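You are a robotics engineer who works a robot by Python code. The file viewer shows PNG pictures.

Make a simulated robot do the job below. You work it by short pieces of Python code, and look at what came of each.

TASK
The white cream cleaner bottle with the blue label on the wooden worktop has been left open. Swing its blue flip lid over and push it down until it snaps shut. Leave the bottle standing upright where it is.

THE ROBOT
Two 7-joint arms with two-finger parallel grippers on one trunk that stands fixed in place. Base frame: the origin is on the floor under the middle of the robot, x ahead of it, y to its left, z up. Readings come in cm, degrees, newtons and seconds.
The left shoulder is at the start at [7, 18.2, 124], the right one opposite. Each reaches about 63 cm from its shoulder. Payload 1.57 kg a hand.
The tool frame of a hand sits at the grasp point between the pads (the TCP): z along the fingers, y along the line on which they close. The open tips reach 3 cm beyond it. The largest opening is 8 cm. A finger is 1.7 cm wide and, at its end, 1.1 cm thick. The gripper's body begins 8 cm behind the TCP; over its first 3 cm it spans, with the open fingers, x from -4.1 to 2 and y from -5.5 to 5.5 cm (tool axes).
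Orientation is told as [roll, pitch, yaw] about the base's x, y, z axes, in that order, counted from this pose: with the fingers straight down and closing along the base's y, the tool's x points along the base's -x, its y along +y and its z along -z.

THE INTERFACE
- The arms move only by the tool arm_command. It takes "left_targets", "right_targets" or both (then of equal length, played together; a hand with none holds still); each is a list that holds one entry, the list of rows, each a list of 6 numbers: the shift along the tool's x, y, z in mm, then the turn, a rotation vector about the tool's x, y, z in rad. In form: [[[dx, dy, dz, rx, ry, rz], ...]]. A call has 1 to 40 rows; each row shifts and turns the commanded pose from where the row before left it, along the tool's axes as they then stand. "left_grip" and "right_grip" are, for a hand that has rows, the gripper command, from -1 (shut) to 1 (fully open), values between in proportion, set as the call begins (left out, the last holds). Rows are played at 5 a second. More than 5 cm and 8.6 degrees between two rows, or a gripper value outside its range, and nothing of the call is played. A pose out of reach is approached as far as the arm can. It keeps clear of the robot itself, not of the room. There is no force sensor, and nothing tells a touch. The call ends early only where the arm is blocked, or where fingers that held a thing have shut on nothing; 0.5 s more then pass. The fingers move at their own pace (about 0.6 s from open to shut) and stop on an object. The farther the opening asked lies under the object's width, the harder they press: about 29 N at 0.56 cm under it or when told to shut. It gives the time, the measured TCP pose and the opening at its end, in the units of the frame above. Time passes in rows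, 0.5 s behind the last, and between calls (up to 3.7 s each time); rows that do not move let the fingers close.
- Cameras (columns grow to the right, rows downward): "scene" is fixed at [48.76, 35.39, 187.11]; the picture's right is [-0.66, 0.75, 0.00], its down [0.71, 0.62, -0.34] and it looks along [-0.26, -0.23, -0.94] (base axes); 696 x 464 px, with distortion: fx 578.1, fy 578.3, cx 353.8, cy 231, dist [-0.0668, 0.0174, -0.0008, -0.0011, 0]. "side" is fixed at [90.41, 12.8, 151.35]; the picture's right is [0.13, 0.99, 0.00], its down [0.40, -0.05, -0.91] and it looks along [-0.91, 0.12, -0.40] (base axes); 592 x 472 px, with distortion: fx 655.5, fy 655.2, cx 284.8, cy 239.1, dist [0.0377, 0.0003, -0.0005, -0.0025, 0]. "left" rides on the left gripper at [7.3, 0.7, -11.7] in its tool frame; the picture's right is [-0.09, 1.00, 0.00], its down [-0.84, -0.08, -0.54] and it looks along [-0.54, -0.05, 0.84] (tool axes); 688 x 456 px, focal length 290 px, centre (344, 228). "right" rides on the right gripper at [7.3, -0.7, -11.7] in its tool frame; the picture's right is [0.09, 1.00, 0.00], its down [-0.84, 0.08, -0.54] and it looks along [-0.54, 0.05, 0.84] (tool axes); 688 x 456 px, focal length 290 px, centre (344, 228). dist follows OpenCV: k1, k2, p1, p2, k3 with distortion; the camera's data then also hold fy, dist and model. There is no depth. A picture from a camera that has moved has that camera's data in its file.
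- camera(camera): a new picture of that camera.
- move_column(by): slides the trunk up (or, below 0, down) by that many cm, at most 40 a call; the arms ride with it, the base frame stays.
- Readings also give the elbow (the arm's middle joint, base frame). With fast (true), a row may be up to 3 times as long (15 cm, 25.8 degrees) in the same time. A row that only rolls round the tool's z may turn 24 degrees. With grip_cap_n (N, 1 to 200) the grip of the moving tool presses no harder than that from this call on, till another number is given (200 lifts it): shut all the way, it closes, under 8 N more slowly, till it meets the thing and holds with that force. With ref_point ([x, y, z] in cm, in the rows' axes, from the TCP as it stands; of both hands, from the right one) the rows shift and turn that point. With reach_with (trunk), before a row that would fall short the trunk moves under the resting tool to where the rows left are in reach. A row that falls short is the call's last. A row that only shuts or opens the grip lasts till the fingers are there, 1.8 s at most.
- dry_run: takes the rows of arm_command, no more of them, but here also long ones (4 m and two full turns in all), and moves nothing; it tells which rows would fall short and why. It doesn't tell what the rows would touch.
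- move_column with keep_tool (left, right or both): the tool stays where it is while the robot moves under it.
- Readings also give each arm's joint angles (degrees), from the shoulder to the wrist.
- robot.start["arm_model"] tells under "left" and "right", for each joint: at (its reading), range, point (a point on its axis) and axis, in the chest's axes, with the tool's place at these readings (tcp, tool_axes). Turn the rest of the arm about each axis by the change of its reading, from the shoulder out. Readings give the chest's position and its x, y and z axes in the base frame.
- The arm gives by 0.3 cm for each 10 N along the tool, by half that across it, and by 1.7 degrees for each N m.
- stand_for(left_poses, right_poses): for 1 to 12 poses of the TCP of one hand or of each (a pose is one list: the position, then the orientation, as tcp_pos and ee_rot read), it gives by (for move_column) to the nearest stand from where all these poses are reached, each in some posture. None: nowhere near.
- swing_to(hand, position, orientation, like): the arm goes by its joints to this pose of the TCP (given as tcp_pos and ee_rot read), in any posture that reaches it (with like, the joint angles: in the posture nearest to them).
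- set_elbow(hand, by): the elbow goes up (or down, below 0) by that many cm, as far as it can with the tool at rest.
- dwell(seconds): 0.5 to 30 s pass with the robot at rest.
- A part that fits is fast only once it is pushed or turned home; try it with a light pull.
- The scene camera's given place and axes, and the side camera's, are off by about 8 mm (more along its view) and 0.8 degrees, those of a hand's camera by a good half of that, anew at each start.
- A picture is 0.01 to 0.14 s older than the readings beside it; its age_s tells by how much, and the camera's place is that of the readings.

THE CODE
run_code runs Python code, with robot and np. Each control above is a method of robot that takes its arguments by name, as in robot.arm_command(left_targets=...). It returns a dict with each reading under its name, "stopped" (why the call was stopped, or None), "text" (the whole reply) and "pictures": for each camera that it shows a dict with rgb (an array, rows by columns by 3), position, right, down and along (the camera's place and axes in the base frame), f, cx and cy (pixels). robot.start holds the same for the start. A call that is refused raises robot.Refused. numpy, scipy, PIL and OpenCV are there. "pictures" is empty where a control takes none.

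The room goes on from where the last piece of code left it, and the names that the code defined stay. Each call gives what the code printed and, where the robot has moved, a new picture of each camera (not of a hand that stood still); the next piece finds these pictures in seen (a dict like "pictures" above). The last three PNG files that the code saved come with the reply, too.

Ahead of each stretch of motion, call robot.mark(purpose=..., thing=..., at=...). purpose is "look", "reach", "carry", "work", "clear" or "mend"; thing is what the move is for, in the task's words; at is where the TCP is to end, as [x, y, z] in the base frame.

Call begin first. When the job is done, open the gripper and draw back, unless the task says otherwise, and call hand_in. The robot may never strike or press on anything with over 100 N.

Request:
begin()

```text
The code runs in /workdir/runs/start0.
time_s: 0.0
left_tcp_pos: [17.05, 22.09, 126.75]
left_ee_rot: [-0.1, 0.1, 0.1]
left_opening: 7.99
left_joint angles: [15.3, 126.4, 41.8, 115.8, -26.0, 113.1, -129.7]
left_elbow: [4.58, 35.07, 138.27]
right_tcp_pos: [27.65, 2.59, 126.8]
right_ee_rot: [0.1, -0.1, 0.0]
right_opening: 8.01
right_joint angles: [131.6, -2.1, -77.8, 66.3, -53.1, 112.8, -99.2]
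right_elbow: [23.16, -15.09, 138.68]
trunk travel left (down, up): [-87.7, 6.3]
chest position: [0.13, 0.13, 124.0]
chest axes: [[1.0, 0.0, -0.0013], [0.0, 1.0, -0.0015], [0.0013, 0.0015, 1.0]]
at 0 s; pictures: scene, right, left, side
```

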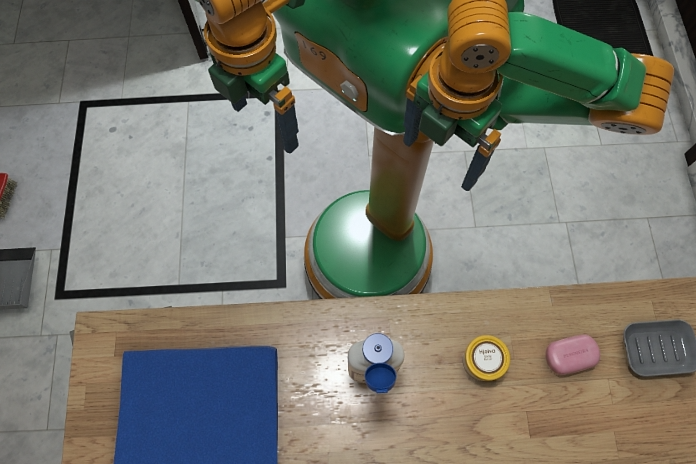

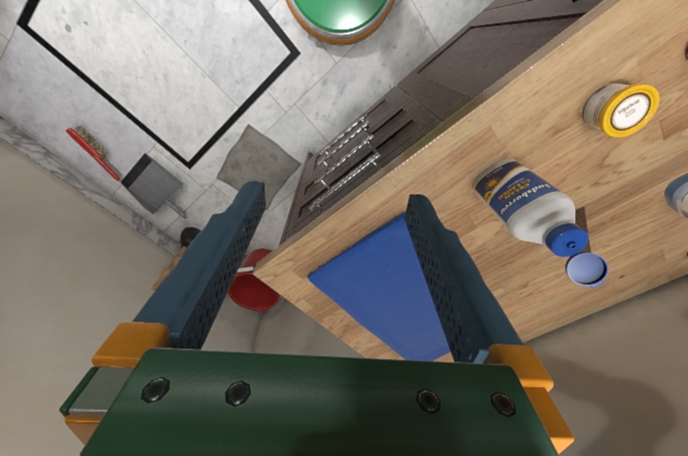

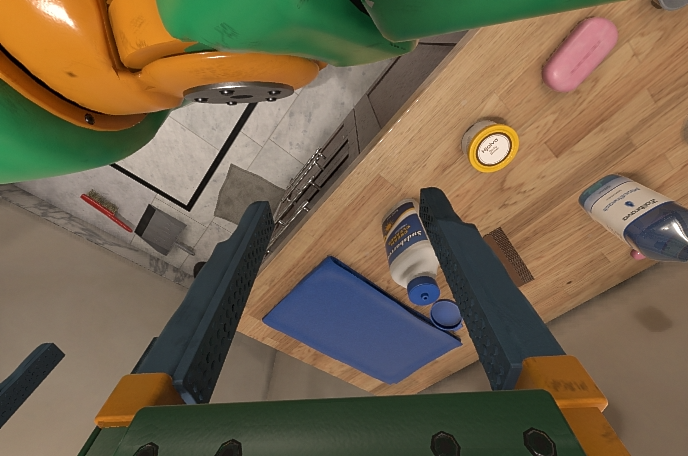

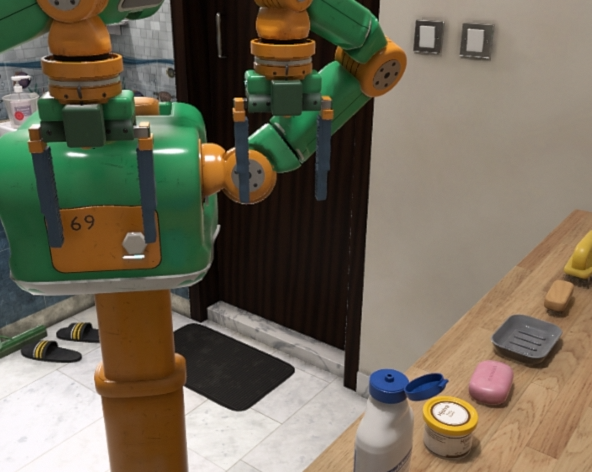

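```python
import cv2, json
from PIL import Image
S=robot.start
print(S.keys())
print(json.dumps(S['arm_model'],default=lambda a:np.array(a).tolist()))
P=S['pictures']
for k,v in P.items():
    print(k,{a:(b if a!='rgb' else b.shape) for a,b in v.items()})
def crop(p,x0,y0,x1,y1,s,name):
    im=Image.fromarray(p['rgb'][y0:y1,x0:x1]).resize(((x1-x0)*s,(y1-y0)*s),Image.BICUBIC)
    im.save(name)
crop(P['scene'],330,315,430,415,9,'a.png')
crop(P['side'],345,350,465,470,8,'b.png')
crop(P['right'],465,150,625,300,6,'c.png')
```

```text
dict_keys(['stopped', 'text', 'time_s', 'left_tcp_pos', 'left_ee_rot', 'left_opening', 'left_joint angles', 'left_elbow', 'right_tcp_pos', 'right_ee_rot', 'right_opening', 'right_joint angles', 'right_elbow', 'trunk travel left (down, up)', 'chest position', 'chest axes', 'pictures', 'arm_model'])
{"left": {"at": [15.27, 126.44, 41.84, 115.83, -25.99, 113.14, -129.75], "range": [[-66.0, 170.0], [-23.0, 147.0], [-147.0, 147.0], [2.0, 144.0], [-164.0, 164.0], [-115.0, 115.0], [-172.0, 172.0]], "point": [[6.83, 12.79, 0.01], [6.83, 18.02, 0.02], [5.8, 23.28, 3.78], [4.69, 34.68, 14.15], [8.73, 31.34, 18.54], [16.78, 21.64, 23.92], [16.79, 21.65, 18.42]], "axis": [[0.0, -1.0, -0.0015], [0.9643, -0.0004, 0.2647], [0.1572, -0.8036, -0.574], [0.8019, 0.4432, -0.4008], [-0.5873, 0.7078, -0.3925], [0.7688, 0.6394, 0.0026], [-0.0017, -0.002, 1.0]], "slides": [false, false, false, false, false, false, false], "tcp": [16.81, 21.68, 2.92], "tool_axes": [[-1.0, 0.0, -0.0017], [0.0, 1.0, 0.002], [0.0017, 0.002, -1.0]]}, "right": {"at": [131.64, -2.07, -77.78, 66.29, -53.07, 112.81, -99.23], "range": [[-66.0, 170.0], [-23.0, 147.0], [-147.0, 147.0], [2.0, 144.0], [-164.0, 164.0], [-115.0, 115.0], [-172.0, 172.0]], "point": [[6.83, -13.17, -0.03], [6.83, -18.39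, -0.04], [11.72, -18.16, 4.32], [22.75, -15.44, 14.79], [25.38, -10.39, 18.56], [27.39, 2.06, 23.93], [27.41, 2.09, 18.43]], "axis": [[0.0, -1.0, -0.0015], [0.6654, 0.0011, -0.7465], [0.746, 0.035, 0.665], [-0.6446, -0.2127, 0.7343], [0.1469, 0.9081, 0.392], [-0.987, 0.1605, -0.0018], [0.0026, 0.0044, -1.0]], "slides": [false, false, false, false, false, false, false], "tcp": [27.45, 2.16, 2.94], "tool_axes": [[-1.0, 0.0001, -0.0026], [0.0001, 1.0, 0.0044], [0.0026, 0.0044, -1.0]]}}
scene {'position': array([ 48.76,  35.39, 187.11]), 'right': array([-0.6603,  0.751 ,  0.    ]), 'down': array([ 0.7056,  0.6204, -0.3425]), 'along': array([-0.2572, -0.2261, -0.9395]), 'f': 578.1, 'cx': 353.8, 'cy': 231.0, 'fy': 578.3, 'dist': array([-0.0668,  0.0174, -0.0008, -0.0011,  0.    ]), 'model': 'radial', 'age_s': 0.11, 'rgb': (464, 696, 3)}
right {'position': array([ 20.45,   1.96, 138.62]), 'right': array([-0.0921,  0.9958,  0.002 ]), 'down': array([0.8373, 0.0763, 0.5414]), 'along': array([ 0.5389,  0.0516, -0.8408]), 'f': 289.6, 'cx': 344.0, 'cy': 228.0, 'age_s': 0.094, 'rgb': (456, 688, 3)}
left {'position': array([  9.77,  22.79, 138.68]), 'right': array([ 0.0919,  0.9958, -0.0023]), 'down': array([ 0.8379, -0.0761,  0.5404]), 'along': array([ 0.5381, -0.0516, -0.8414]), 'f': 289.6, 'cx': 344.0, 'cy': 228.0, 'age_s': 0.106, 'rgb': (456, 688, 3)}
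side {'position': array([ 90.41,  12.8 , 151.35]), 'right': array([0.1341, 0.991 , 0.    ]), 'down': array([ 0.4004, -0.0542, -0.9147]), 'along': array([-0.9065,  0.1227, -0.404 ]), 'f': 655.5, 'cx': 284.8, 'cy': 239.1, 'fy': 655.2, 'dist': array([ 0.0377,  0.0003, -0.0005, -0.0025,  0.    ]), 'model': 'radial', 'age_s': 0.092, 'rgb': (472, 592, 3)}
at 0 s; pictures: a.png, b.png, c.png
```

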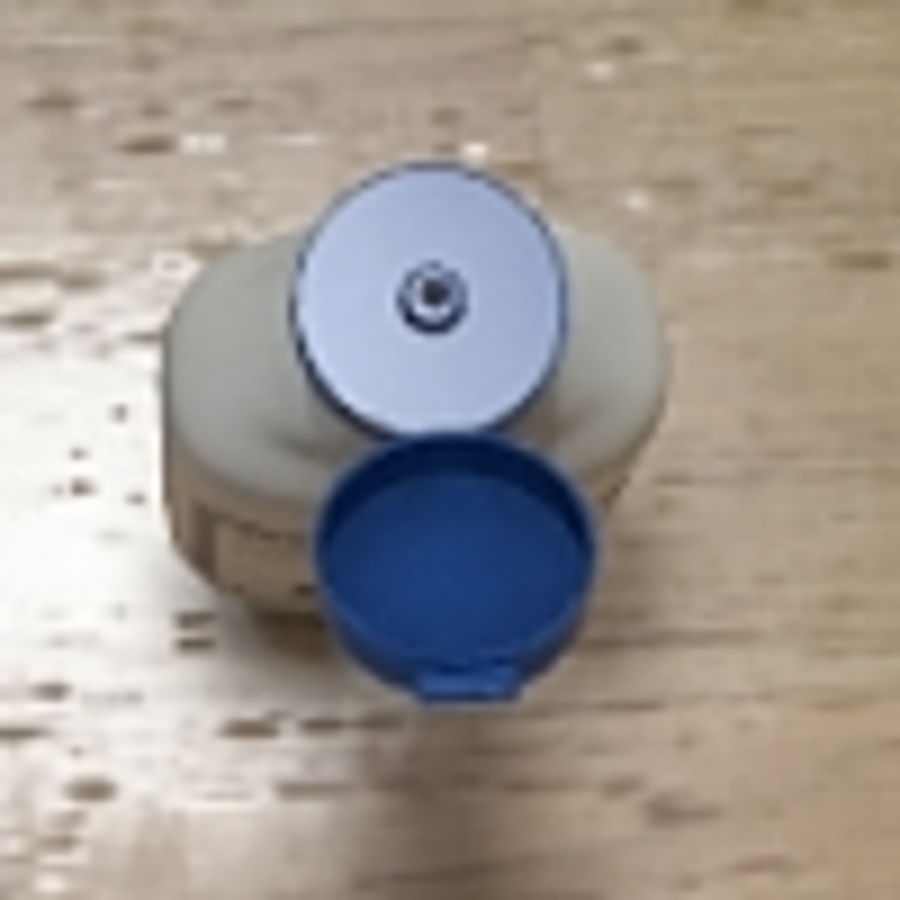

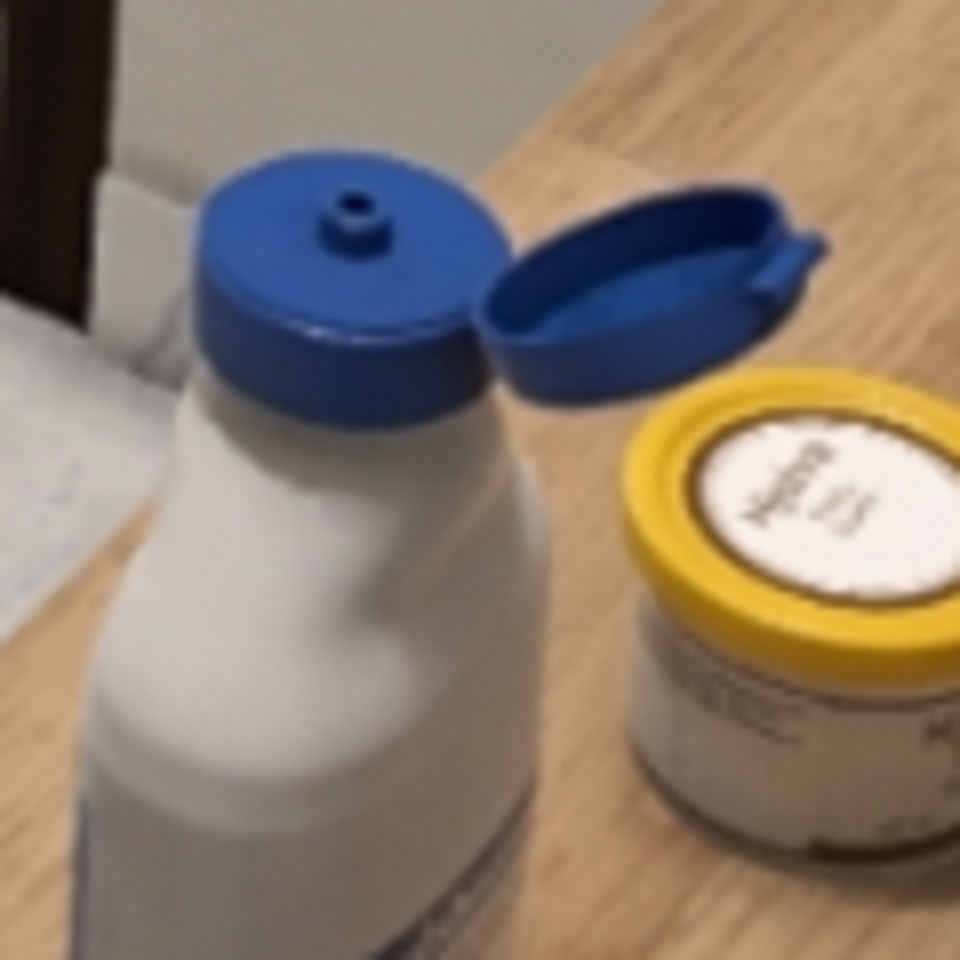

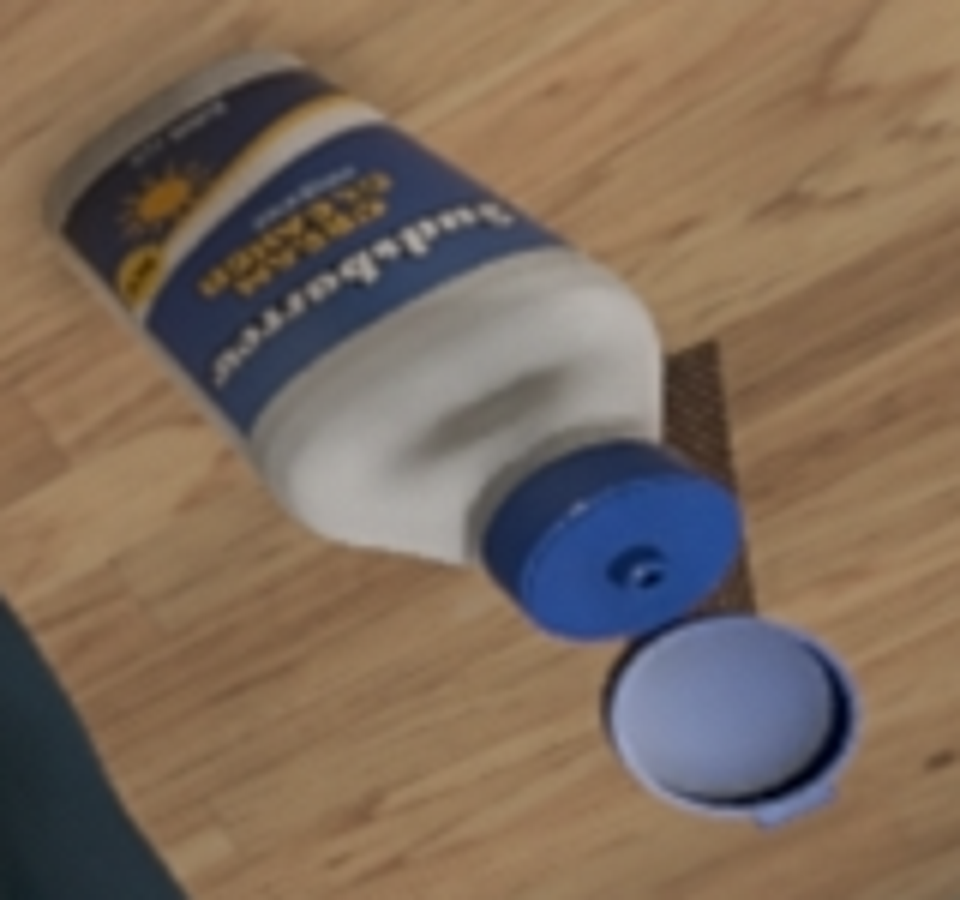

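```python
def ray(p,u,v):
    fx=p['f'];fy=p.get('fy',fx)
    K=np.array([[fx,0,p['cx']],[0,fy,p['cy']],[0,0,1]])
    d=np.array(p.get('dist',np.zeros(5)),float)
    x,y=cv2.undistortPoints(np.array([[[u,v]]],float),K,d)[0,0]
    r=np.array(p['right'])*x+np.array(p['down'])*y+np.array(p['along'])
    return np.array(p['position'],float),r/np.linalg.norm(r)
def proj(p,X):
    X=np.atleast_2d(X).astype(float)
    R=np.array([p['right'],p['down'],p['along']])
    c=(X-p['position'])@R.T
    fx=p['f'];fy=p.get('fy',fx)
    K=np.array([[fx,0,p['cx']],[0,fy,p['cy']],[0,0,1]])
    return cv2.projectPoints(c,np.zeros(3),np.zeros(3),K,np.array(p.get('dist',np.zeros(5)),float))[0][:,0]
def tri(rs):
    A=np.zeros((3,3));b=np.zeros(3)
    for o,d in rs:
        M=np.eye(3)-np.outer(d,d);A+=M;b+=M@o
    X=np.linalg.solve(A,b)
    return X,[round(float(np.linalg.norm(np.cross(X-o,d))),2) for o,d in rs]
def onz(p,u,v,z):
    o,d=ray(p,u,v);return o+d*(z-o[2])/d[2]
np.set_printoptions(precision=2,suppress=True)
crop(P['left'],370,190,490,340,7,'a.png')
print('nozzle',tri([ray(P['scene'],377.7,346.9),ray(P['side'],388.75,375.1),ray(P['right'],572.5,245.3)]))
print('tab',tri([ray(P['scene'],330+468/9-.5,315+697/9-.5),ray(P['side'],345+797/8-.5,350+268/8-.5),ray(P['right'],465+797/6-.5,150+812/6-.5)]))
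print('tub',tri([ray(P['scene'],487.5,357),ray(P['side'],451,413),ray(P['right'],631,111),ray(P['left'],494,148)]))
crop(P['scene'],180,20,520,200,3,'b.png')
crop(P['side'],10,80,350,260,3,'c.png')
```

```text
nozzle (array([ 37.82,  30.22, 111.99]), [0.31, 0.43, 0.37])
tab (array([ 41.99,  34.31, 113.71]), [0.29, 0.39, 0.33])
tub (array([25.13, 43.3 , 95.85]), [0.62, 0.42, 0.49, 0.41])
at 0 s; pictures: a.png, b.png, c.png
```

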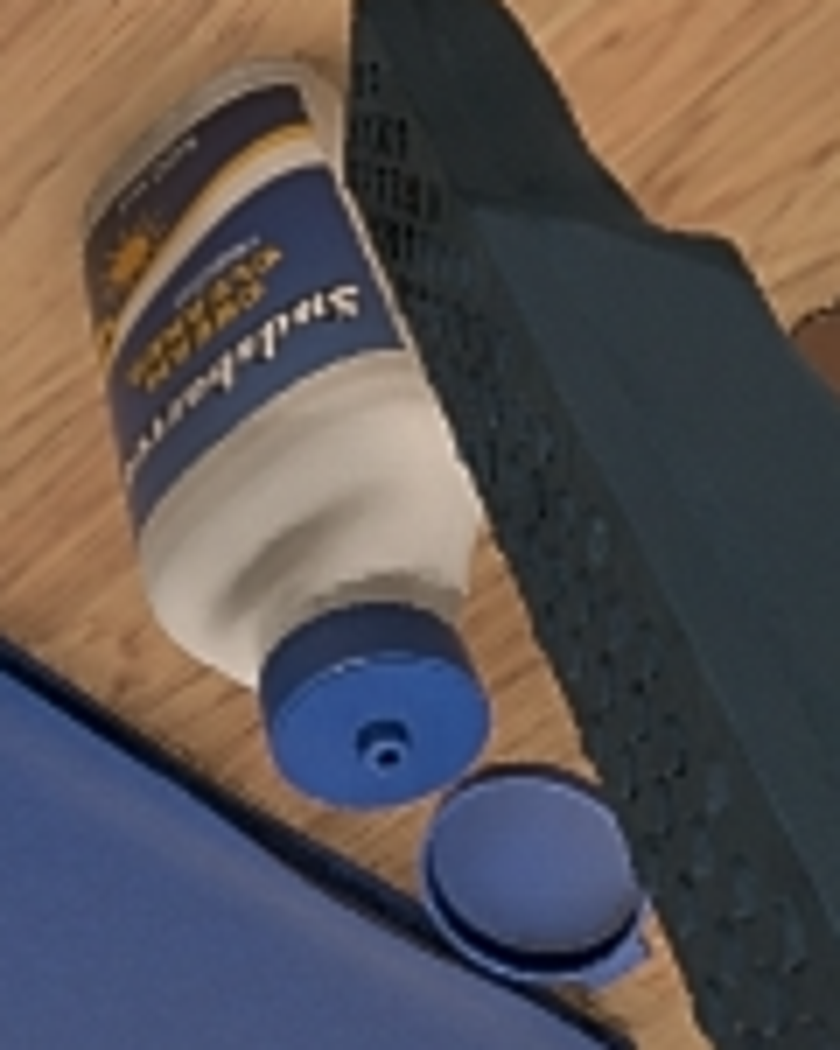

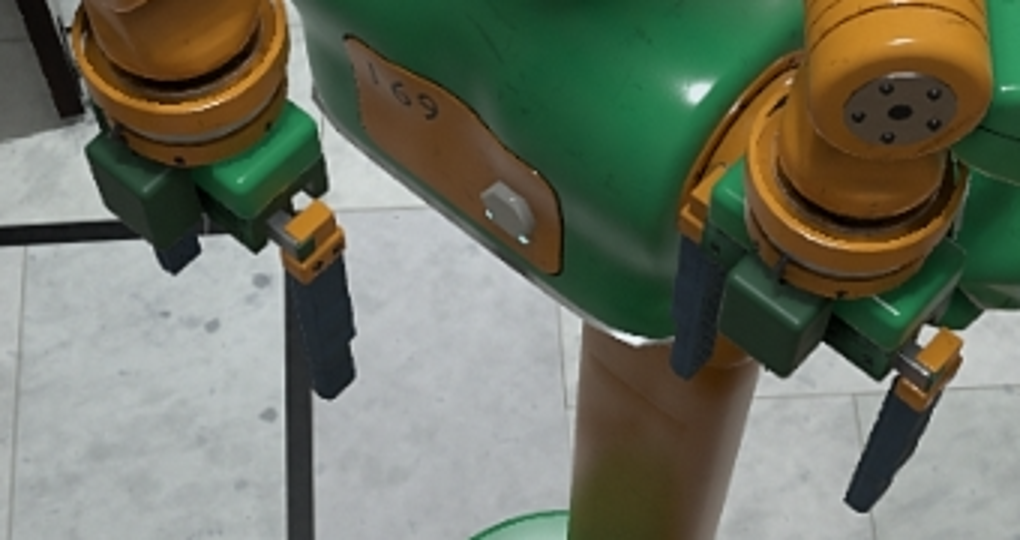

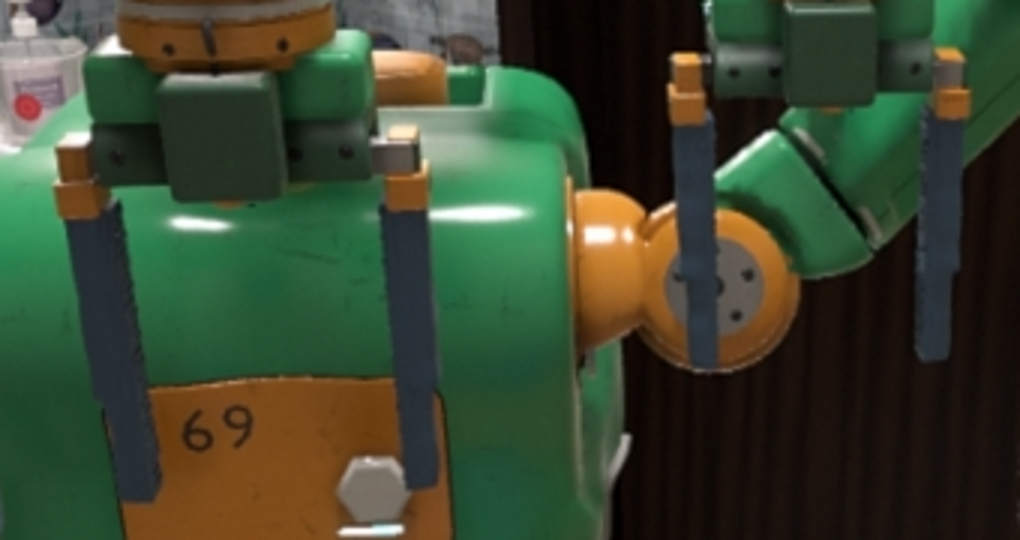

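```python
from scipy.spatial.transform import Rotation as Rot
from PIL import ImageDraw
R0=np.diag([-1.,1,-1])
def rpy2R(r): return Rot.from_euler('xyz',r,degrees=True).as_matrix()@R0
def R2rpy(R): return Rot.from_matrix(R@R0.T).as_euler('xyz',degrees=True)
def tipcorners(pos,R,op):
    out=[]
    for s in (-1,1):
        out.append(np.array([pos+R@np.array([x,s*(op/2+y),3]) for x,y in [(-.85,0),(.85,0),(.85,1.1),(-.85,1.1),(-.85,0)]]))
    return out
def ov(p,box,s,polys,name=None,cols=None):
    x0,y0,x1,y1=box
    im=Image.fromarray(p['rgb']).crop(box).resize(((x1-x0)*s,(y1-y0)*s),Image.BICUBIC)
    d=ImageDraw.Draw(im)
    for i,pl in enumerate(polys):
        uv=(proj(p,pl)+.5-[x0,y0])*s
        c=cols[i] if cols else 'red'
        if len(uv)==1: d.ellipse([uv[0,0]-2,uv[0,1]-2,uv[0,0]+2,uv[0,1]+2],fill=c)
        else: d.line([tuple(a) for a in uv],fill=c,width=1)
    if name: im.save(name)
    return im
T=[]
for h in ('right','left'):
    T+=tipcorners(np.array(S[h+'_tcp_pos']),rpy2R(S[h+'_ee_rot']),8.)
W=Image.new('RGB',(1200,900))
for j,c in enumerate(('scene','side')):
    for i,t in enumerate(T):
        u,v=proj(P[c],t[:4].mean(0))[0]; u=int(u);v=int(v)
        print(c,i,u-15,v-15)
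        W.paste(ov(P[c],(u-15,v-15,u+15,v+15),10,[t]),(300*i,300*j))
for i,t in enumerate(T):
    c='right' if i<2 else 'left'
    u,v=proj(P[c],t[:4].mean(0))[0]; u=int(u);v=int(v)
    print(c,i,u-25,v-25)
    W.paste(ov(P[c],(u-25,v-25,u+25,v+25),6,[t]),(300*i,600))
W.save('a.png')
```

```text
scene 0 228 87
scene 1 279 129
scene 2 399 121
scene 3 457 165
side 0 40 232
side 1 132 227
side 2 226 187
side 3 301 183
right 0 236 161
right 1 396 175
left 2 240 175
left 3 399 162
at 0 s; pictures: a.png
```

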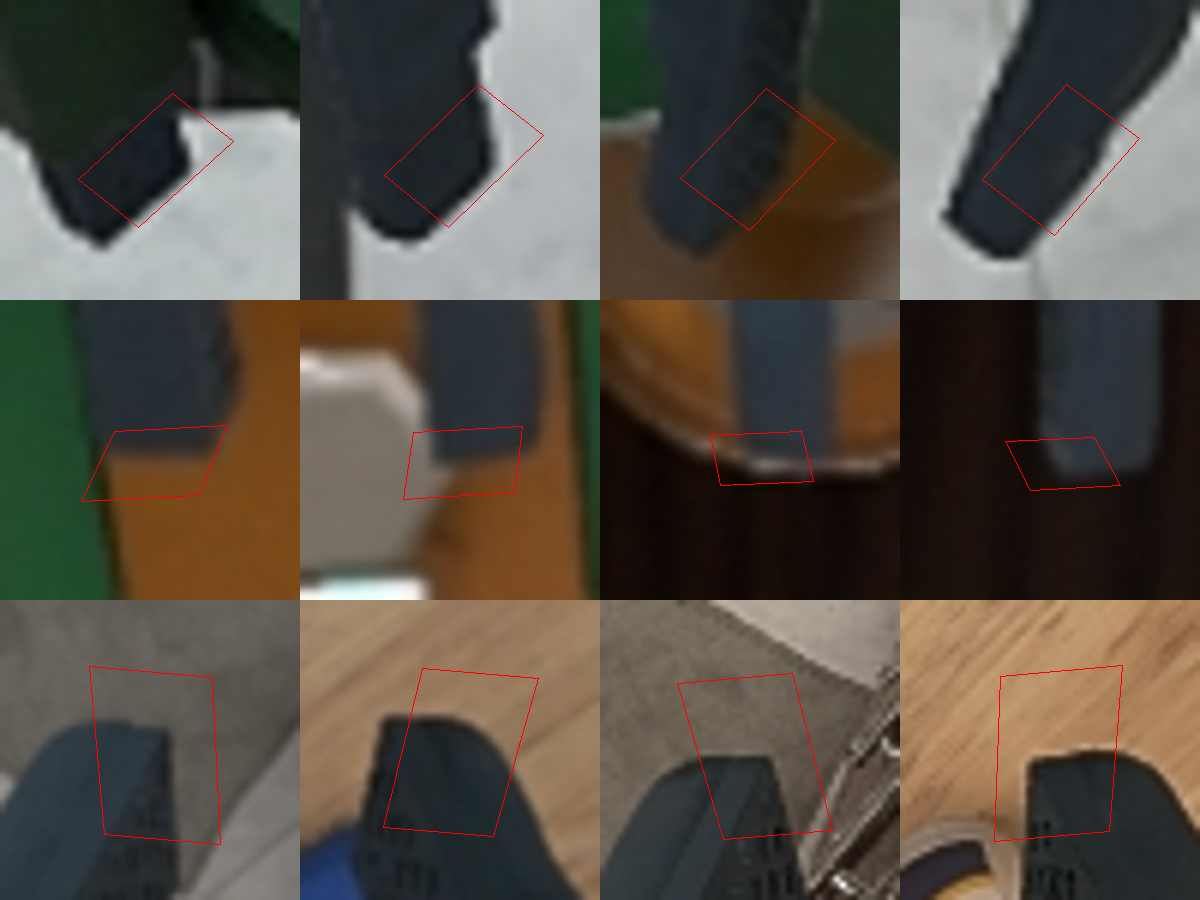

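```python
def tiles(items,name,r=15,s=10,n=4):
    W=Image.new('RGB',(n*2*r*s,((len(items)+n-1)//n)*2*r*s))
    for i,(p,u,v) in enumerate(items):
        im=Image.fromarray(p['rgb']).crop((u-r,v-r,u+r,v+r)).resize((2*r*s,2*r*s),Image.BICUBIC)
        d=ImageDraw.Draw(im);c=(r+.5)*s
        d.ellipse([c-2,c-2,c+2,c+2],fill='red');d.text((3,3),f'{i}: {u},{v}',fill='yellow')
        W.paste(im,((i%n)*2*r*s,(i//n)*2*r*s))
    W.save(name)
sc,sd,rc,lc=P['scene'],P['side'],P['right'],P['left']
tiles([(sc,123,352),(rc,307,276),(lc,262,320),(sc,276,347),
       (lc,330,256),(sc,77,312),(rc,254,273),(sc,55,299),
       (rc,190,168),(lc,190,211),(sc,286,288),(rc,300,54)],'a.png')
tiles([(sc,487,357),(sd,451,413),(rc,631,111),(lc,494,148)],'b.png',r=35,s=7,n=2)
```

```text
at 0 s; pictures: a.png, b.png
```

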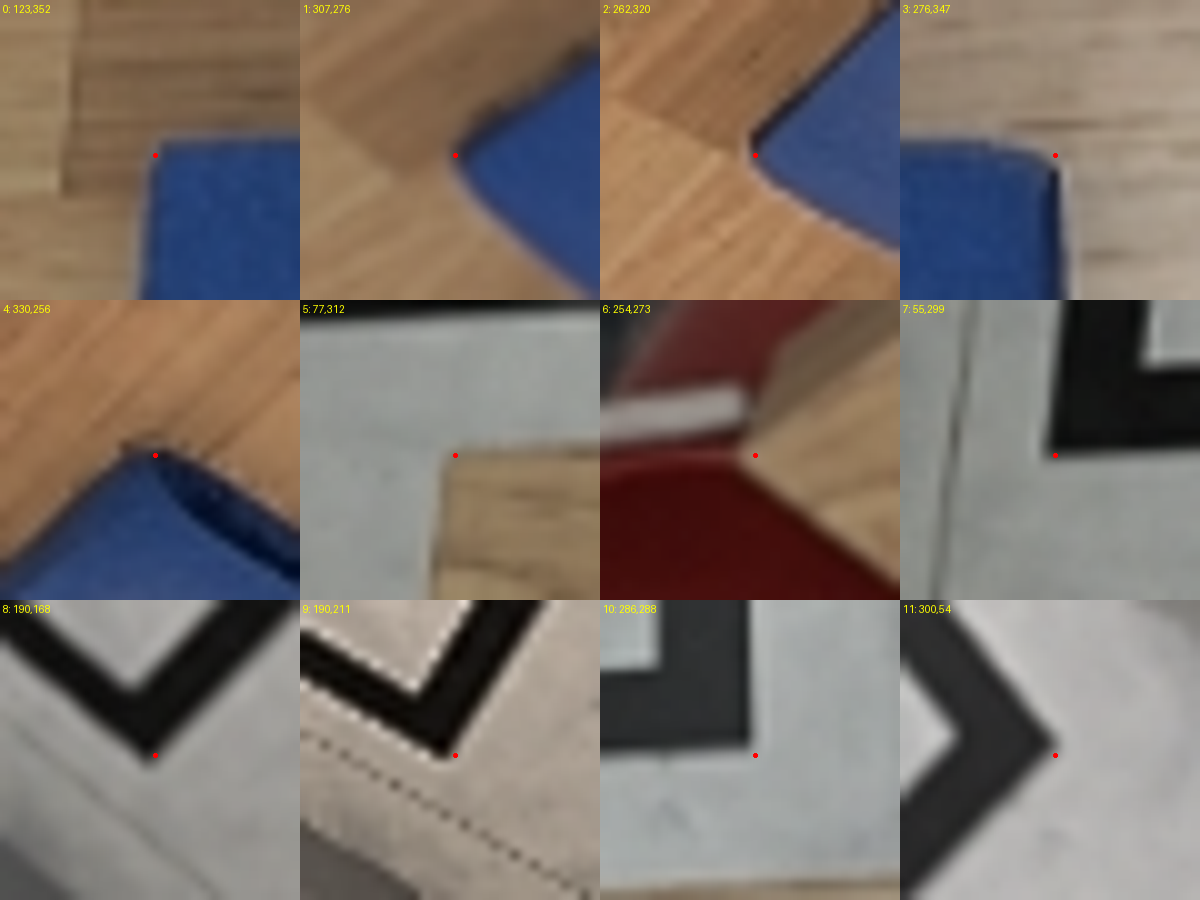

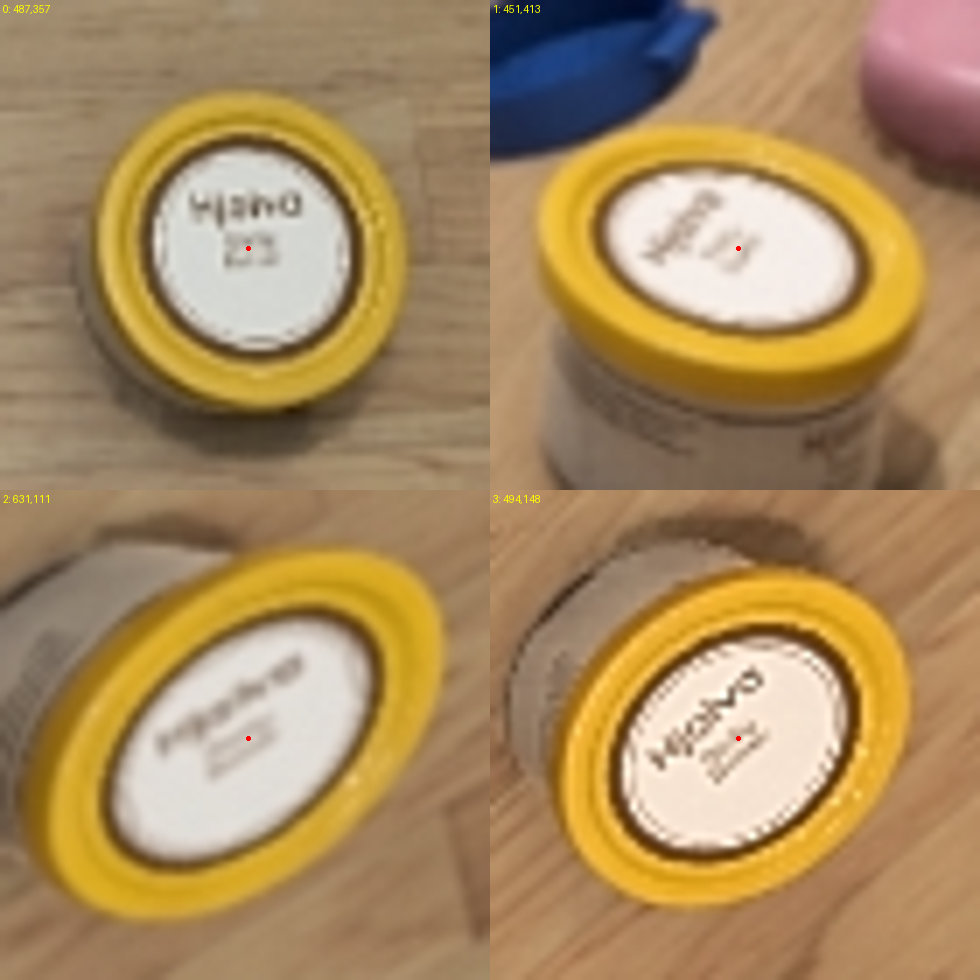

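```python
from scipy.optimize import least_squares
def corr(p,c):
    # c: 3 shift (cam axes, cm), 3 rotvec (cam axes, deg)
    R=np.array([p['right'],p['down'],p['along']]).T
    U,_,Vt=np.linalg.svd(R);R=U@Vt
    q=dict(p);q['position']=np.array(p['position'])+R@c[:3]
    R2=R@Rot.from_rotvec(np.radians(c[3:])).as_matrix()
    q['right'],q['down'],q['along']=R2.T
    return q
ties={
'nozzle':{'scene':(377.7,346.9),'side':(388.75,375.1),'right':(572.5,245.3),'left':(370+386/7-.5,190+756/7-.5)},
'tab':{'scene':(330+468/9-.5,315+697/9-.5),'side':(345+799/8-.5,350+268/8-.5),'right':(465+798/6-.5,150+814/6-.5),'left':(370+622/7-.5,190+970/7-.5)},
'tub':{'scene':(487.5,356.9),'side':(450.3,412.7),'right':(630.1,111),'left':(493.4,148.4)},
'mat':{'scene':(123,350.5),'right':(306.8,276.3),'left':(261.5,320)},
'wt':{'scene':(76,311.8),'right':(252.2,273.3)},
'f1':{'scene':(54.4,299.2),'right':(189.4,169.2),'left':(189.1,211.7)},
'f1i':{'scene':(63.7,290.2),'right':(187.8,161.8),'left':(186,205)},
'f2':{'scene':(285.5,287.1),'right':(300.3,52.7)},
'f2i':{'scene':(276.3,279.3),'right':(290.5,52)},
}
cams=['scene','side','right','left']
names=list(ties)
X0=np.array([tri([ray(P[c],*uv) for c,uv in ties[n].items()])[0] for n in names])
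HP={h:(np.array(S[h+'_tcp_pos']),rpy2R(S[h+'_ee_rot'])) for h in ('left','right')}
def tp(h,x,y,z): return HP[h][0]+HP[h][1]@np.array([x,y,z])
def fingerobs(w,t,zt):
    o=[]
    # hand cams: inner +x corner of the tips
    o+=[('right',tp('right',w,-4,zt),(236+166/6-.5,161+130/6-.5),1.2),('right',tp('right',w,4,zt),(396+84/6-.5,175+117/6-.5),1.2),
        ('left',tp('left',w,-4,zt),(240+170/6-.5,175+157/6-.5),1.2),('left',tp('left',w,4,zt),(399+129/6-.5,162+161/6-.5),1.2)]
    # side: middle of the front (-x) bottom edge
    o+=[('side',tp('right',-w,-4-t/2,zt),(40+15.7-.5,232+15.6-.5),.8),('side',tp('right',-w,4+t/2,zt),(132+18.4-.5,227+16-.5),.8),
        ('side',tp('left',-w,-4-t/2,zt),(226+19.2-.5,187+16.3-.5),.9),('side',tp('left',-w,4+t/2,zt),(301+20.5-.5,183+17.1-.5),.8)]
    # scene: corner -x,+y
    o+=[('scene',tp('right',-w,-4,zt),(228+10.3-.5,87+24.9-.5),.8),('scene',tp('right',-w,4+t,zt),(279+11.2-.5,129+24.8-.5),.9),
        ('scene',tp('left',-w,-4,zt),(399+10-.5,121+25.9-.5),.8),('scene',tp('left',-w,4,zt),(457+4.2-.5,165+21.7-.5),.8)]
    return o
def res(x):
    C={c:corr(P[c],x[6*i:6*i+6]) for i,c in enumerate(cams)}
    X=x[24:24+3*len(names)].reshape(-1,3);w,t,zt=x[-3:]
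    r=[]
    for n,Xi in zip(names,X):
        for c,uv in ties[n].items(): r+=list((proj(C[c],Xi)[0]-uv)/(1. if n in('mat','tab') else .5))
        if n[0]=='f': r.append(Xi[2]/.2)
    for c,Xi,uv,s in fingerobs(w,t,zt): r+=list((proj(C[c],Xi)[0]-uv)/s)
    for i,c in enumerate(cams):
        k=1 if i<2 else .6
        r+=list(x[6*i:6*i+6]/(k*np.array([.5,.5,.9,.5,.5,.5])))
    r+=[(w-.6)/.2,(t-1)/.15,(zt-3)/.1]
    return np.array(r)
sol=least_squares(res,np.r_[np.zeros(24),X0.ravel(),.6,1,3])
print(sol.cost,len(sol.fun));print(sol.x[:24].reshape(4,6));print(sol.x[-3:])
cov=np.linalg.inv(sol.jac.T@sol.jac);sdv=np.sqrt(np.diag(cov))
for i,n in enumerate(names):print(n,sol.x[24+3*i:27+3*i],sdv[24+3*i:27+3*i])
CC={c:sol.x[6*i:6*i+6] for i,c in enumerate(cams)}
C={c:corr(P[c],CC[c]) for c in cams}
print(sol.fun)
```

```text
14.7840861731187 109
[[ 0.24  0.33  0.03  0.63  0.32 -0.35]
 [-0.02  0.3   0.26  0.14 -0.22 -0.28]
 [ 0.28 -0.25 -0.1   0.12  0.32  0.35]
 [-0.06 -0.74  0.76 -0.19  0.17 -0.05]]
[0.72 1.12 2.9 ]
nozzle [ 37.25  30.33 111.99] [0.08 0.08 0.14]
tab [ 41.41  34.45 113.7 ] [0.11 0.1  0.16]
tub [24.56 43.16 96.1 ] [0.11 0.12 0.19]
mat [62.4  -1.5  92.48] [0.23 0.19 0.34]
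wt [ 63.78 -13.29  90.92] [0.21 0.18 0.3 ]
f1 [ 80.15 -68.59  -0.  ] [0.47 0.47 0.2 ]
f1i [ 76.09 -68.65   0.02] [0.47 0.46 0.2 ]
f2 [ 25.22 -13.79  -0.02] [0.38 0.35 0.2 ]
f2i [ 25.33 -17.88  -0.01] [0.39 0.35 0.2 ]
[-0.53  0.01  0.02  0.22  0.68  0.03 -0.34 -0.25 -0.24  0.06  0.11 -0.03
  0.1  -0.56 -0.05  0.39  0.11 -0.05 -0.16 -0.01 -0.17  0.12  0.27 -0.02
  0.63  0.47 -0.49  0.44 -0.54 -0.1  -0.02 -0.01  0.02 -0.01 -0.01 -0.02
  0.01 -0.08  0.03  0.1  -0.01 -0.13  0.28 -0.29 -0.91  0.29  0.48  0.1
 -0.14 -0.49  0.48  0.28 -0.12  0.17 -0.15 -0.06  0.24 -0.04  0.62  0.14
 -1.03 -0.19  0.55 -0.16 -0.38 -0.39  0.45  0.32 -0.26  0.18 -0.   -0.47
 -0.18 -0.44 -0.09 -0.06 -0.24  0.34  1.22  0.37 -0.24 -0.53  0.47  0.67
  0.03  1.27  0.64 -0.71 -0.03  0.61  0.28  0.28 -0.44 -0.55  0.95 -0.85
 -0.19  0.4   1.07  1.15 -0.21 -2.47  1.4  -0.63  0.58 -0.16  0.61  0.78
 -1.  ]
at 0 s; pictures: none, as the robot has not moved
```

```python
cx,cy=37.25,30.33
psi=np.radians(44.7)
U=np.array([np.cos(psi),np.sin(psi),0]);V=np.array([-np.sin(psi),np.cos(psi),0]);Z=np.array([0,0,1.])
O=np.array([cx,cy,0])
th=np.linspace(0,2*np.pi,49)
def B(u,v,z): return O+u*U+v*V+z*Z
def ring(z,a,b=None,n=2):
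    b=b or a
    return np.array([B(a*np.sign(np.cos(t))*abs(np.cos(t))**(2/n),b*np.sign(np.sin(t))*abs(np.sin(t))**(2/n),z) for t in th])
def lid(ang,hz=111.5,hu=2.1,r=2.05,h=0.95):
    a=np.radians(ang)
    e=-U*np.cos(a)+Z*np.sin(a); n=Z*np.cos(a)+U*np.sin(a)
    H=B(hu,0,hz)
    return [np.array([H+e*(hu+r*np.cos(t))+V*r*np.sin(t)+n*k for t in th]) for k in (0,h)]
M=[ring(111.5,2.05),ring(110.,2.05)]+lid(152)+[ring(91,2.4,3.9,2.6),ring(105,2.4,3.9,2.6)]
cols=['red','red','yellow','orange','lime','lime']
W=Image.new('RGB',(1440,1440))
W.paste(ov(C['scene'],(335,320,425,410),8,M,cols=cols),(0,0))
W.paste(ov(C['side'],(340,352,460,472),6,M,cols=cols),(720,0))
W.paste(ov(C['right'],(468,150,612,294),5,M,cols=cols),(0,720))
W.paste(ov(C['left'],(350,192,494,336),5,M,cols=cols),(720,720))
W.save('a.png')
```

```text
at 0 s; pictures: a.png
```

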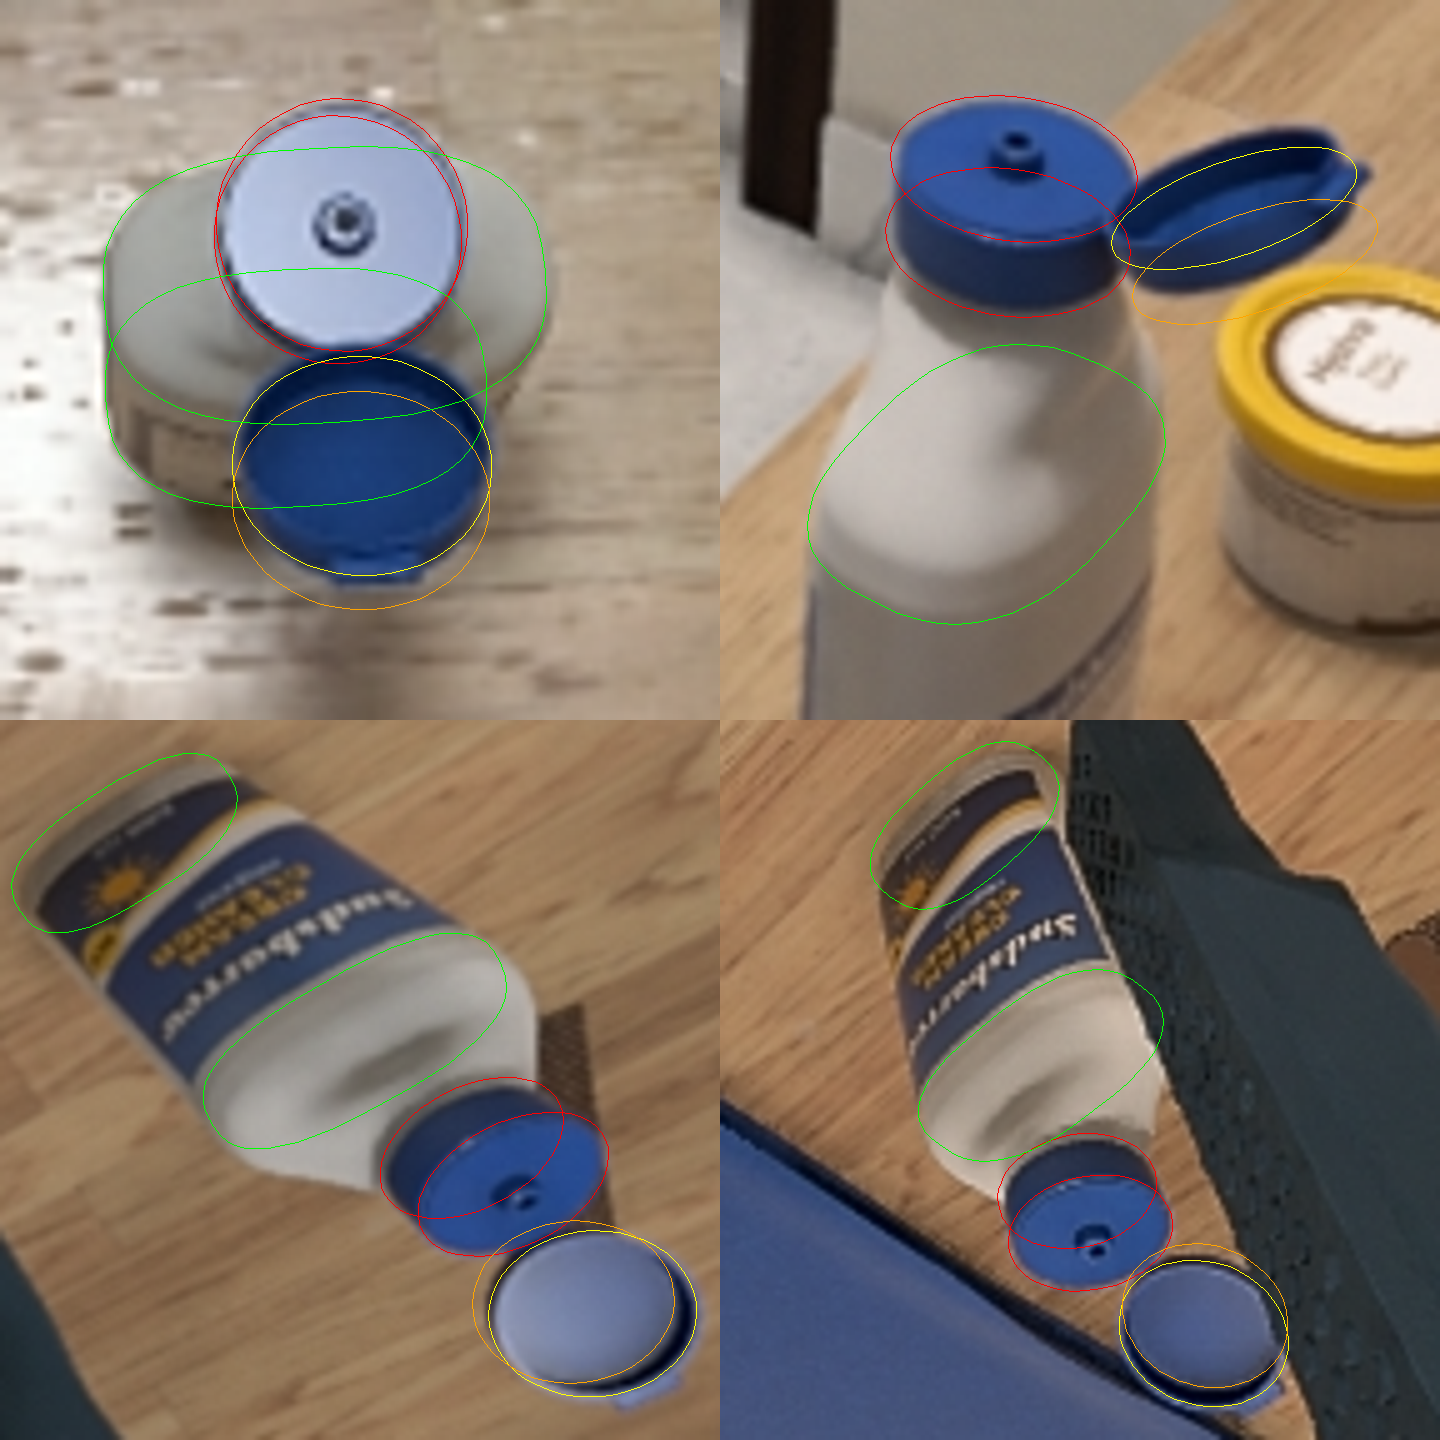

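```python
def uvz(X): X=np.array(X)-O; return np.array([X@U,X@V,X[2]])
print('mouthwash base',uvz(onz(C['left'],596,190,91.3)),uvz(onz(C['right'],668,195,91.3)))
print('soap',uvz(onz(C['scene'],573,355,93.5)),'tub',uvz([24.56,43.16,96.1]),'edge',uvz(onz(C['scene'],370,297,91.3)))
def Rright(pitch,yaw=44.7): return rpy2R([0,-(90-pitch),yaw])
def RleftA(beta): return rpy2R([-(90-beta),0,44.7])      # camera toward the robot
def RleftB(beta): return rpy2R([0,-(90-beta),44.7-90])   # camera beneath
for f in (RleftA,RleftB): print(np.array([U,V,Z])@f(35))
def rows_from(p0,Rm0,poses):
    out=[];p,R=np.array(p0,float),Rm0
    for q,Q in poses:
        out.append([float(a) for a in np.r_[R.T@(q-p)*10,Rot.from_matrix(R.T@Q).as_rotvec()]]);p,R=q,Q
    return out
def slerp(Ra,Rb,s): return Ra@Rot.from_rotvec(Rot.from_matrix(Ra.T@Rb).as_rotvec()*s).as_matrix()
def bez(pts,s):
    pts=[np.array(a,float) for a in pts]
    while len(pts)>1: pts=[a*(1-s)+b*s for a,b in zip(pts,pts[1:])]
    return pts[0]
def ease(t): return t*t*(3-2*t)
def path(pts,Ra,Rb,n): return [(bez(pts,ease(i/n)),slerp(Ra,Rb,ease(i/n))) for i in range(1,n+1)]
Rr=Rright(25);dr=Rr[:,2]
gr=B(0,0,110.2)-1.2*dr
pre=gr-5*dr
pr=path([HP['right'][0],pre-7*dr,pre],HP['right'][1],Rr,18)
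rr=rows_from(*HP['right'],pr+[(gr-2.5*dr,Rr),(gr,Rr)])
print(robot.dry_run(right_targets=[rr])['text'])
for f in (RleftA,RleftB):
    Rl=f(35);tip=B(6,4,112.5);q=tip-3*Rl[:,2]
    pl=path([HP['left'][0],B(0,14,124),q],HP['left'][1],Rl,18)
    pl+=[(B(6,-1,110)-3*Rl[:,2],Rl),(B(4,-1,114)-3*f(45)[:,2],f(45)),(B(0,0,115)-3*f(70)[:,2],f(70)),(B(-1,0,112)-3*f(90)[:,2],f(90))]
    d=robot.dry_run(left_targets=[rows_from(*HP['left'],pl)]);print(d['text'])
print(d.keys())
```

```text
mouthwash base [23.  25.8 91.3] [24.24 23.16 91.3 ]
soap [ 0.25 32.72 93.5 ] tub [ 0.   18.05 96.1 ] edge [-11.83   0.5   91.3 ]
[[-1.    0.   -0.  ]
 [ 0.    0.57 -0.82]
 [ 0.   -0.82 -0.57]]
[[ 0.    1.   -0.  ]
 [ 0.57 -0.   -0.82]
 [-0.82  0.   -0.57]]
right hand would fall short: row 9, 12, 14, 19, 20 (row 9: the arm would meet the robot's body; short by 2.3 cm and 6.0 degrees; no clear posture reaches the last pose from here; it does with the tool turned by [5.0, 4.0, 14.0] degrees about the base axes; with reach_with the robot looks for a place from which the rows are in reach)
every row is in reach
left hand would fall short: row 8, 9, 10, 11, 12, 13, 14, 15, 16, 17, 18, 19, 20, 21, 22 (row 8: joint 6, 7 at its end (1 is at the shoulder); short by 1.4 cm and 3.0 degrees; another posture of the arm reaches the last pose; with reach_with the robot looks for a place from which the rows are in reach)
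dict_keys(['stopped', 'text', 'left hand would fall short', 'pictures'])
at 0 s; pictures: scene, side
```

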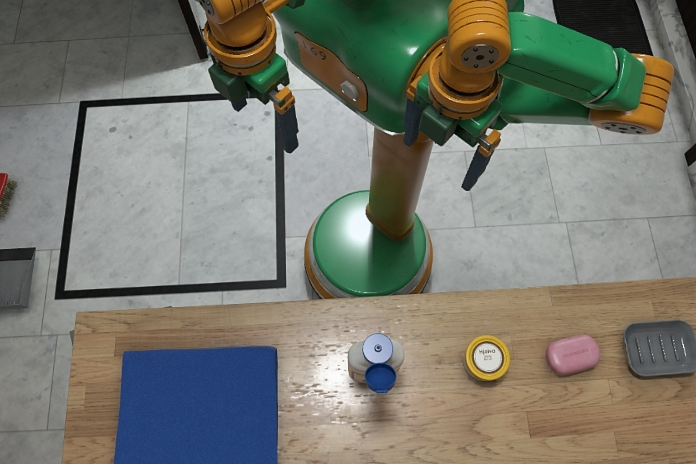

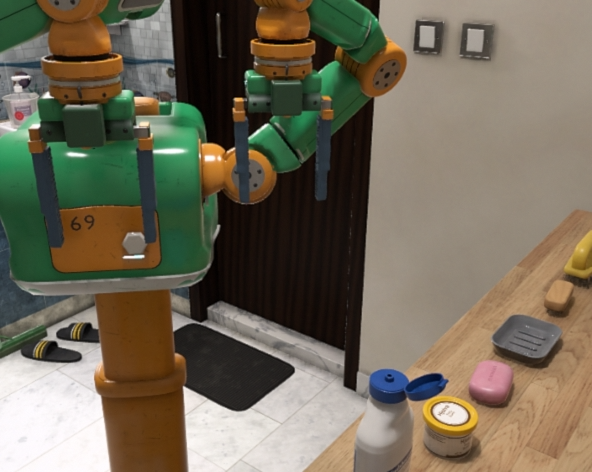

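```python
for pitch in (10,20,30):
  for yaw in (52,58,64,70):
    Rr=Rright(pitch,yaw);dr=Rr[:,2]
    gr=B(0,0,110.2)-1.2*dr
    pre=gr-5*dr
    pr=path([HP['right'][0],pre-7*dr+[2,0,0],pre],HP['right'][1],Rr,18)
    rr=rows_from(*HP['right'],pr+[(gr-2.5*dr,Rr),(gr,Rr),(gr+.7*dr,Rr)])
    print(pitch,yaw,robot.dry_run(right_targets=[rr])['text'][:170])
```

```text
10 52 right hand would fall short: row 15, 16, 17, 19, 20 (row 15: joint 2, 5 at its end (1 is at the shoulder); short by 0.4 cm and 3.0 degrees; no clear posture reaches the l
10 58 right hand would fall short: row 15, 16, 17, 19 (row 15: joint 2, 5 at its end (1 is at the shoulder); short by 0.7 cm and 5.0 degrees; another posture of the arm reaches
10 64 right hand would fall short: row 14, 15, 16, 17 (row 14: joint 5 at its end (1 is at the shoulder); short by 0.5 cm and 3.0 degrees; another posture of the arm reaches th
10 70 every row is in reach
20 52 right hand would fall short: row 20, 21 (row 20: joint 2, 5 at its end (1 is at the shoulder); short by 1.8 cm and 0.0 degrees; no clear posture reaches the last pose fro
20 58 every row is in reach
20 64 every row is in reach
20 70 every row is in reach
30 52 right hand would fall short: row 19, 20, 21 (row 19: joint 2 at its end (1 is at the shoulder); short by 0.8 cm and 0.0 degrees; no clear posture reaches the last pose fr
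30 58 right hand would fall short: row 20, 21 (row 20: joint 2 at its end (1 is at the shoulder); short by 1.3 cm and 0.0 degrees; no clear posture reaches the last pose from h
30 64 right hand would fall short: row 20, 21 (row 20: joint 2 at its end (1 is at the shoulder); short by 0.3 cm and 0.0 degrees; no clear posture reaches the last pose from h
30 70 right hand would fall short: row 21 (row 21: joint 2 at its end (1 is at the shoulder); short by 0.5 cm and 0.0 degrees; no clear posture reaches the last pose from here;
at 0 s; pictures: scene, side
```

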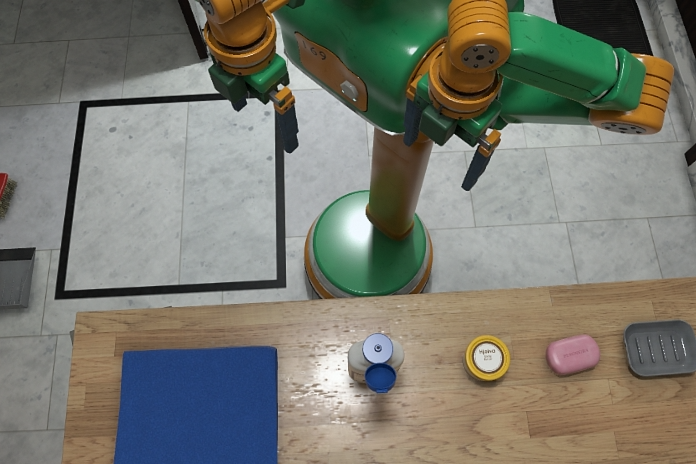

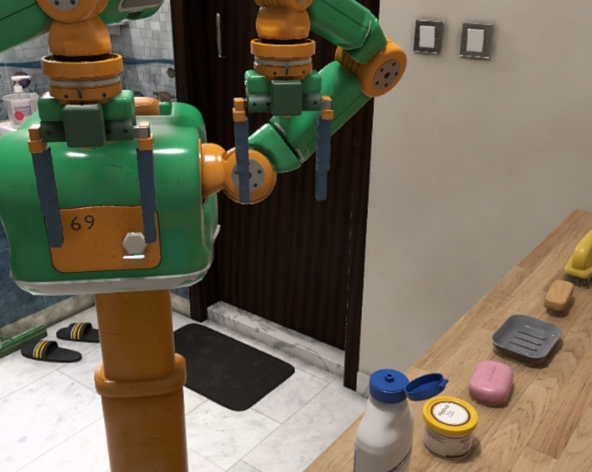

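```python
Rr=Rright(20,65);dr=Rr[:,2]
gr=B(0,0,110.25)-1.4*dr
def fingerbox(pos,R,op,z0=-5):
    out=[]
    for s in (-1,1):
        a=[pos+R@np.array([x*.72,s*(op/2+y*1.1),3]) for x,y in [(-1,0),(1,0),(1,1),(-1,1),(-1,0)]]
        b=[pos+R@np.array([x*1.05,s*(op/2+y*1.4),z0]) for x,y in [(-1,0),(1,0),(1,1),(-1,1),(-1,0)]]
        out+=[np.array(a)]+[np.array([a[i],b[i]]) for i in range(4)]
    return out
LP=dict(hz=111.65,hu=2.0,r=1.97,h=0.8)
M=[ring(111.5,1.95),ring(110.1,1.95)]+lid(149,**LP)+[ring(109.4,1.95,2.05),ring(108.5,2.0,2.45),ring(107.5,2.15,3.05,2.2),ring(106.5,2.25,3.55,2.4)]
cols=['red','red','yellow','orange']+['lime']*4
W=Image.new('RGB',(1440,1440))
W.paste(ov(C['scene'],(335,320,425,410),8,M+fingerbox(gr,Rr,3.9),cols=cols+['cyan']*10),(0,0))
W.paste(ov(C['side'],(358,355,448,445),8,M,cols=cols),(720,0))
W.paste(ov(C['right'],(500,180,620,300),6,M,cols=cols),(0,720))
W.paste(ov(C['left'],(380,245,470,335),8,M,cols=cols),(720,720))
W.save('a.png')
```

```text
at 0 s; pictures: a.png
```

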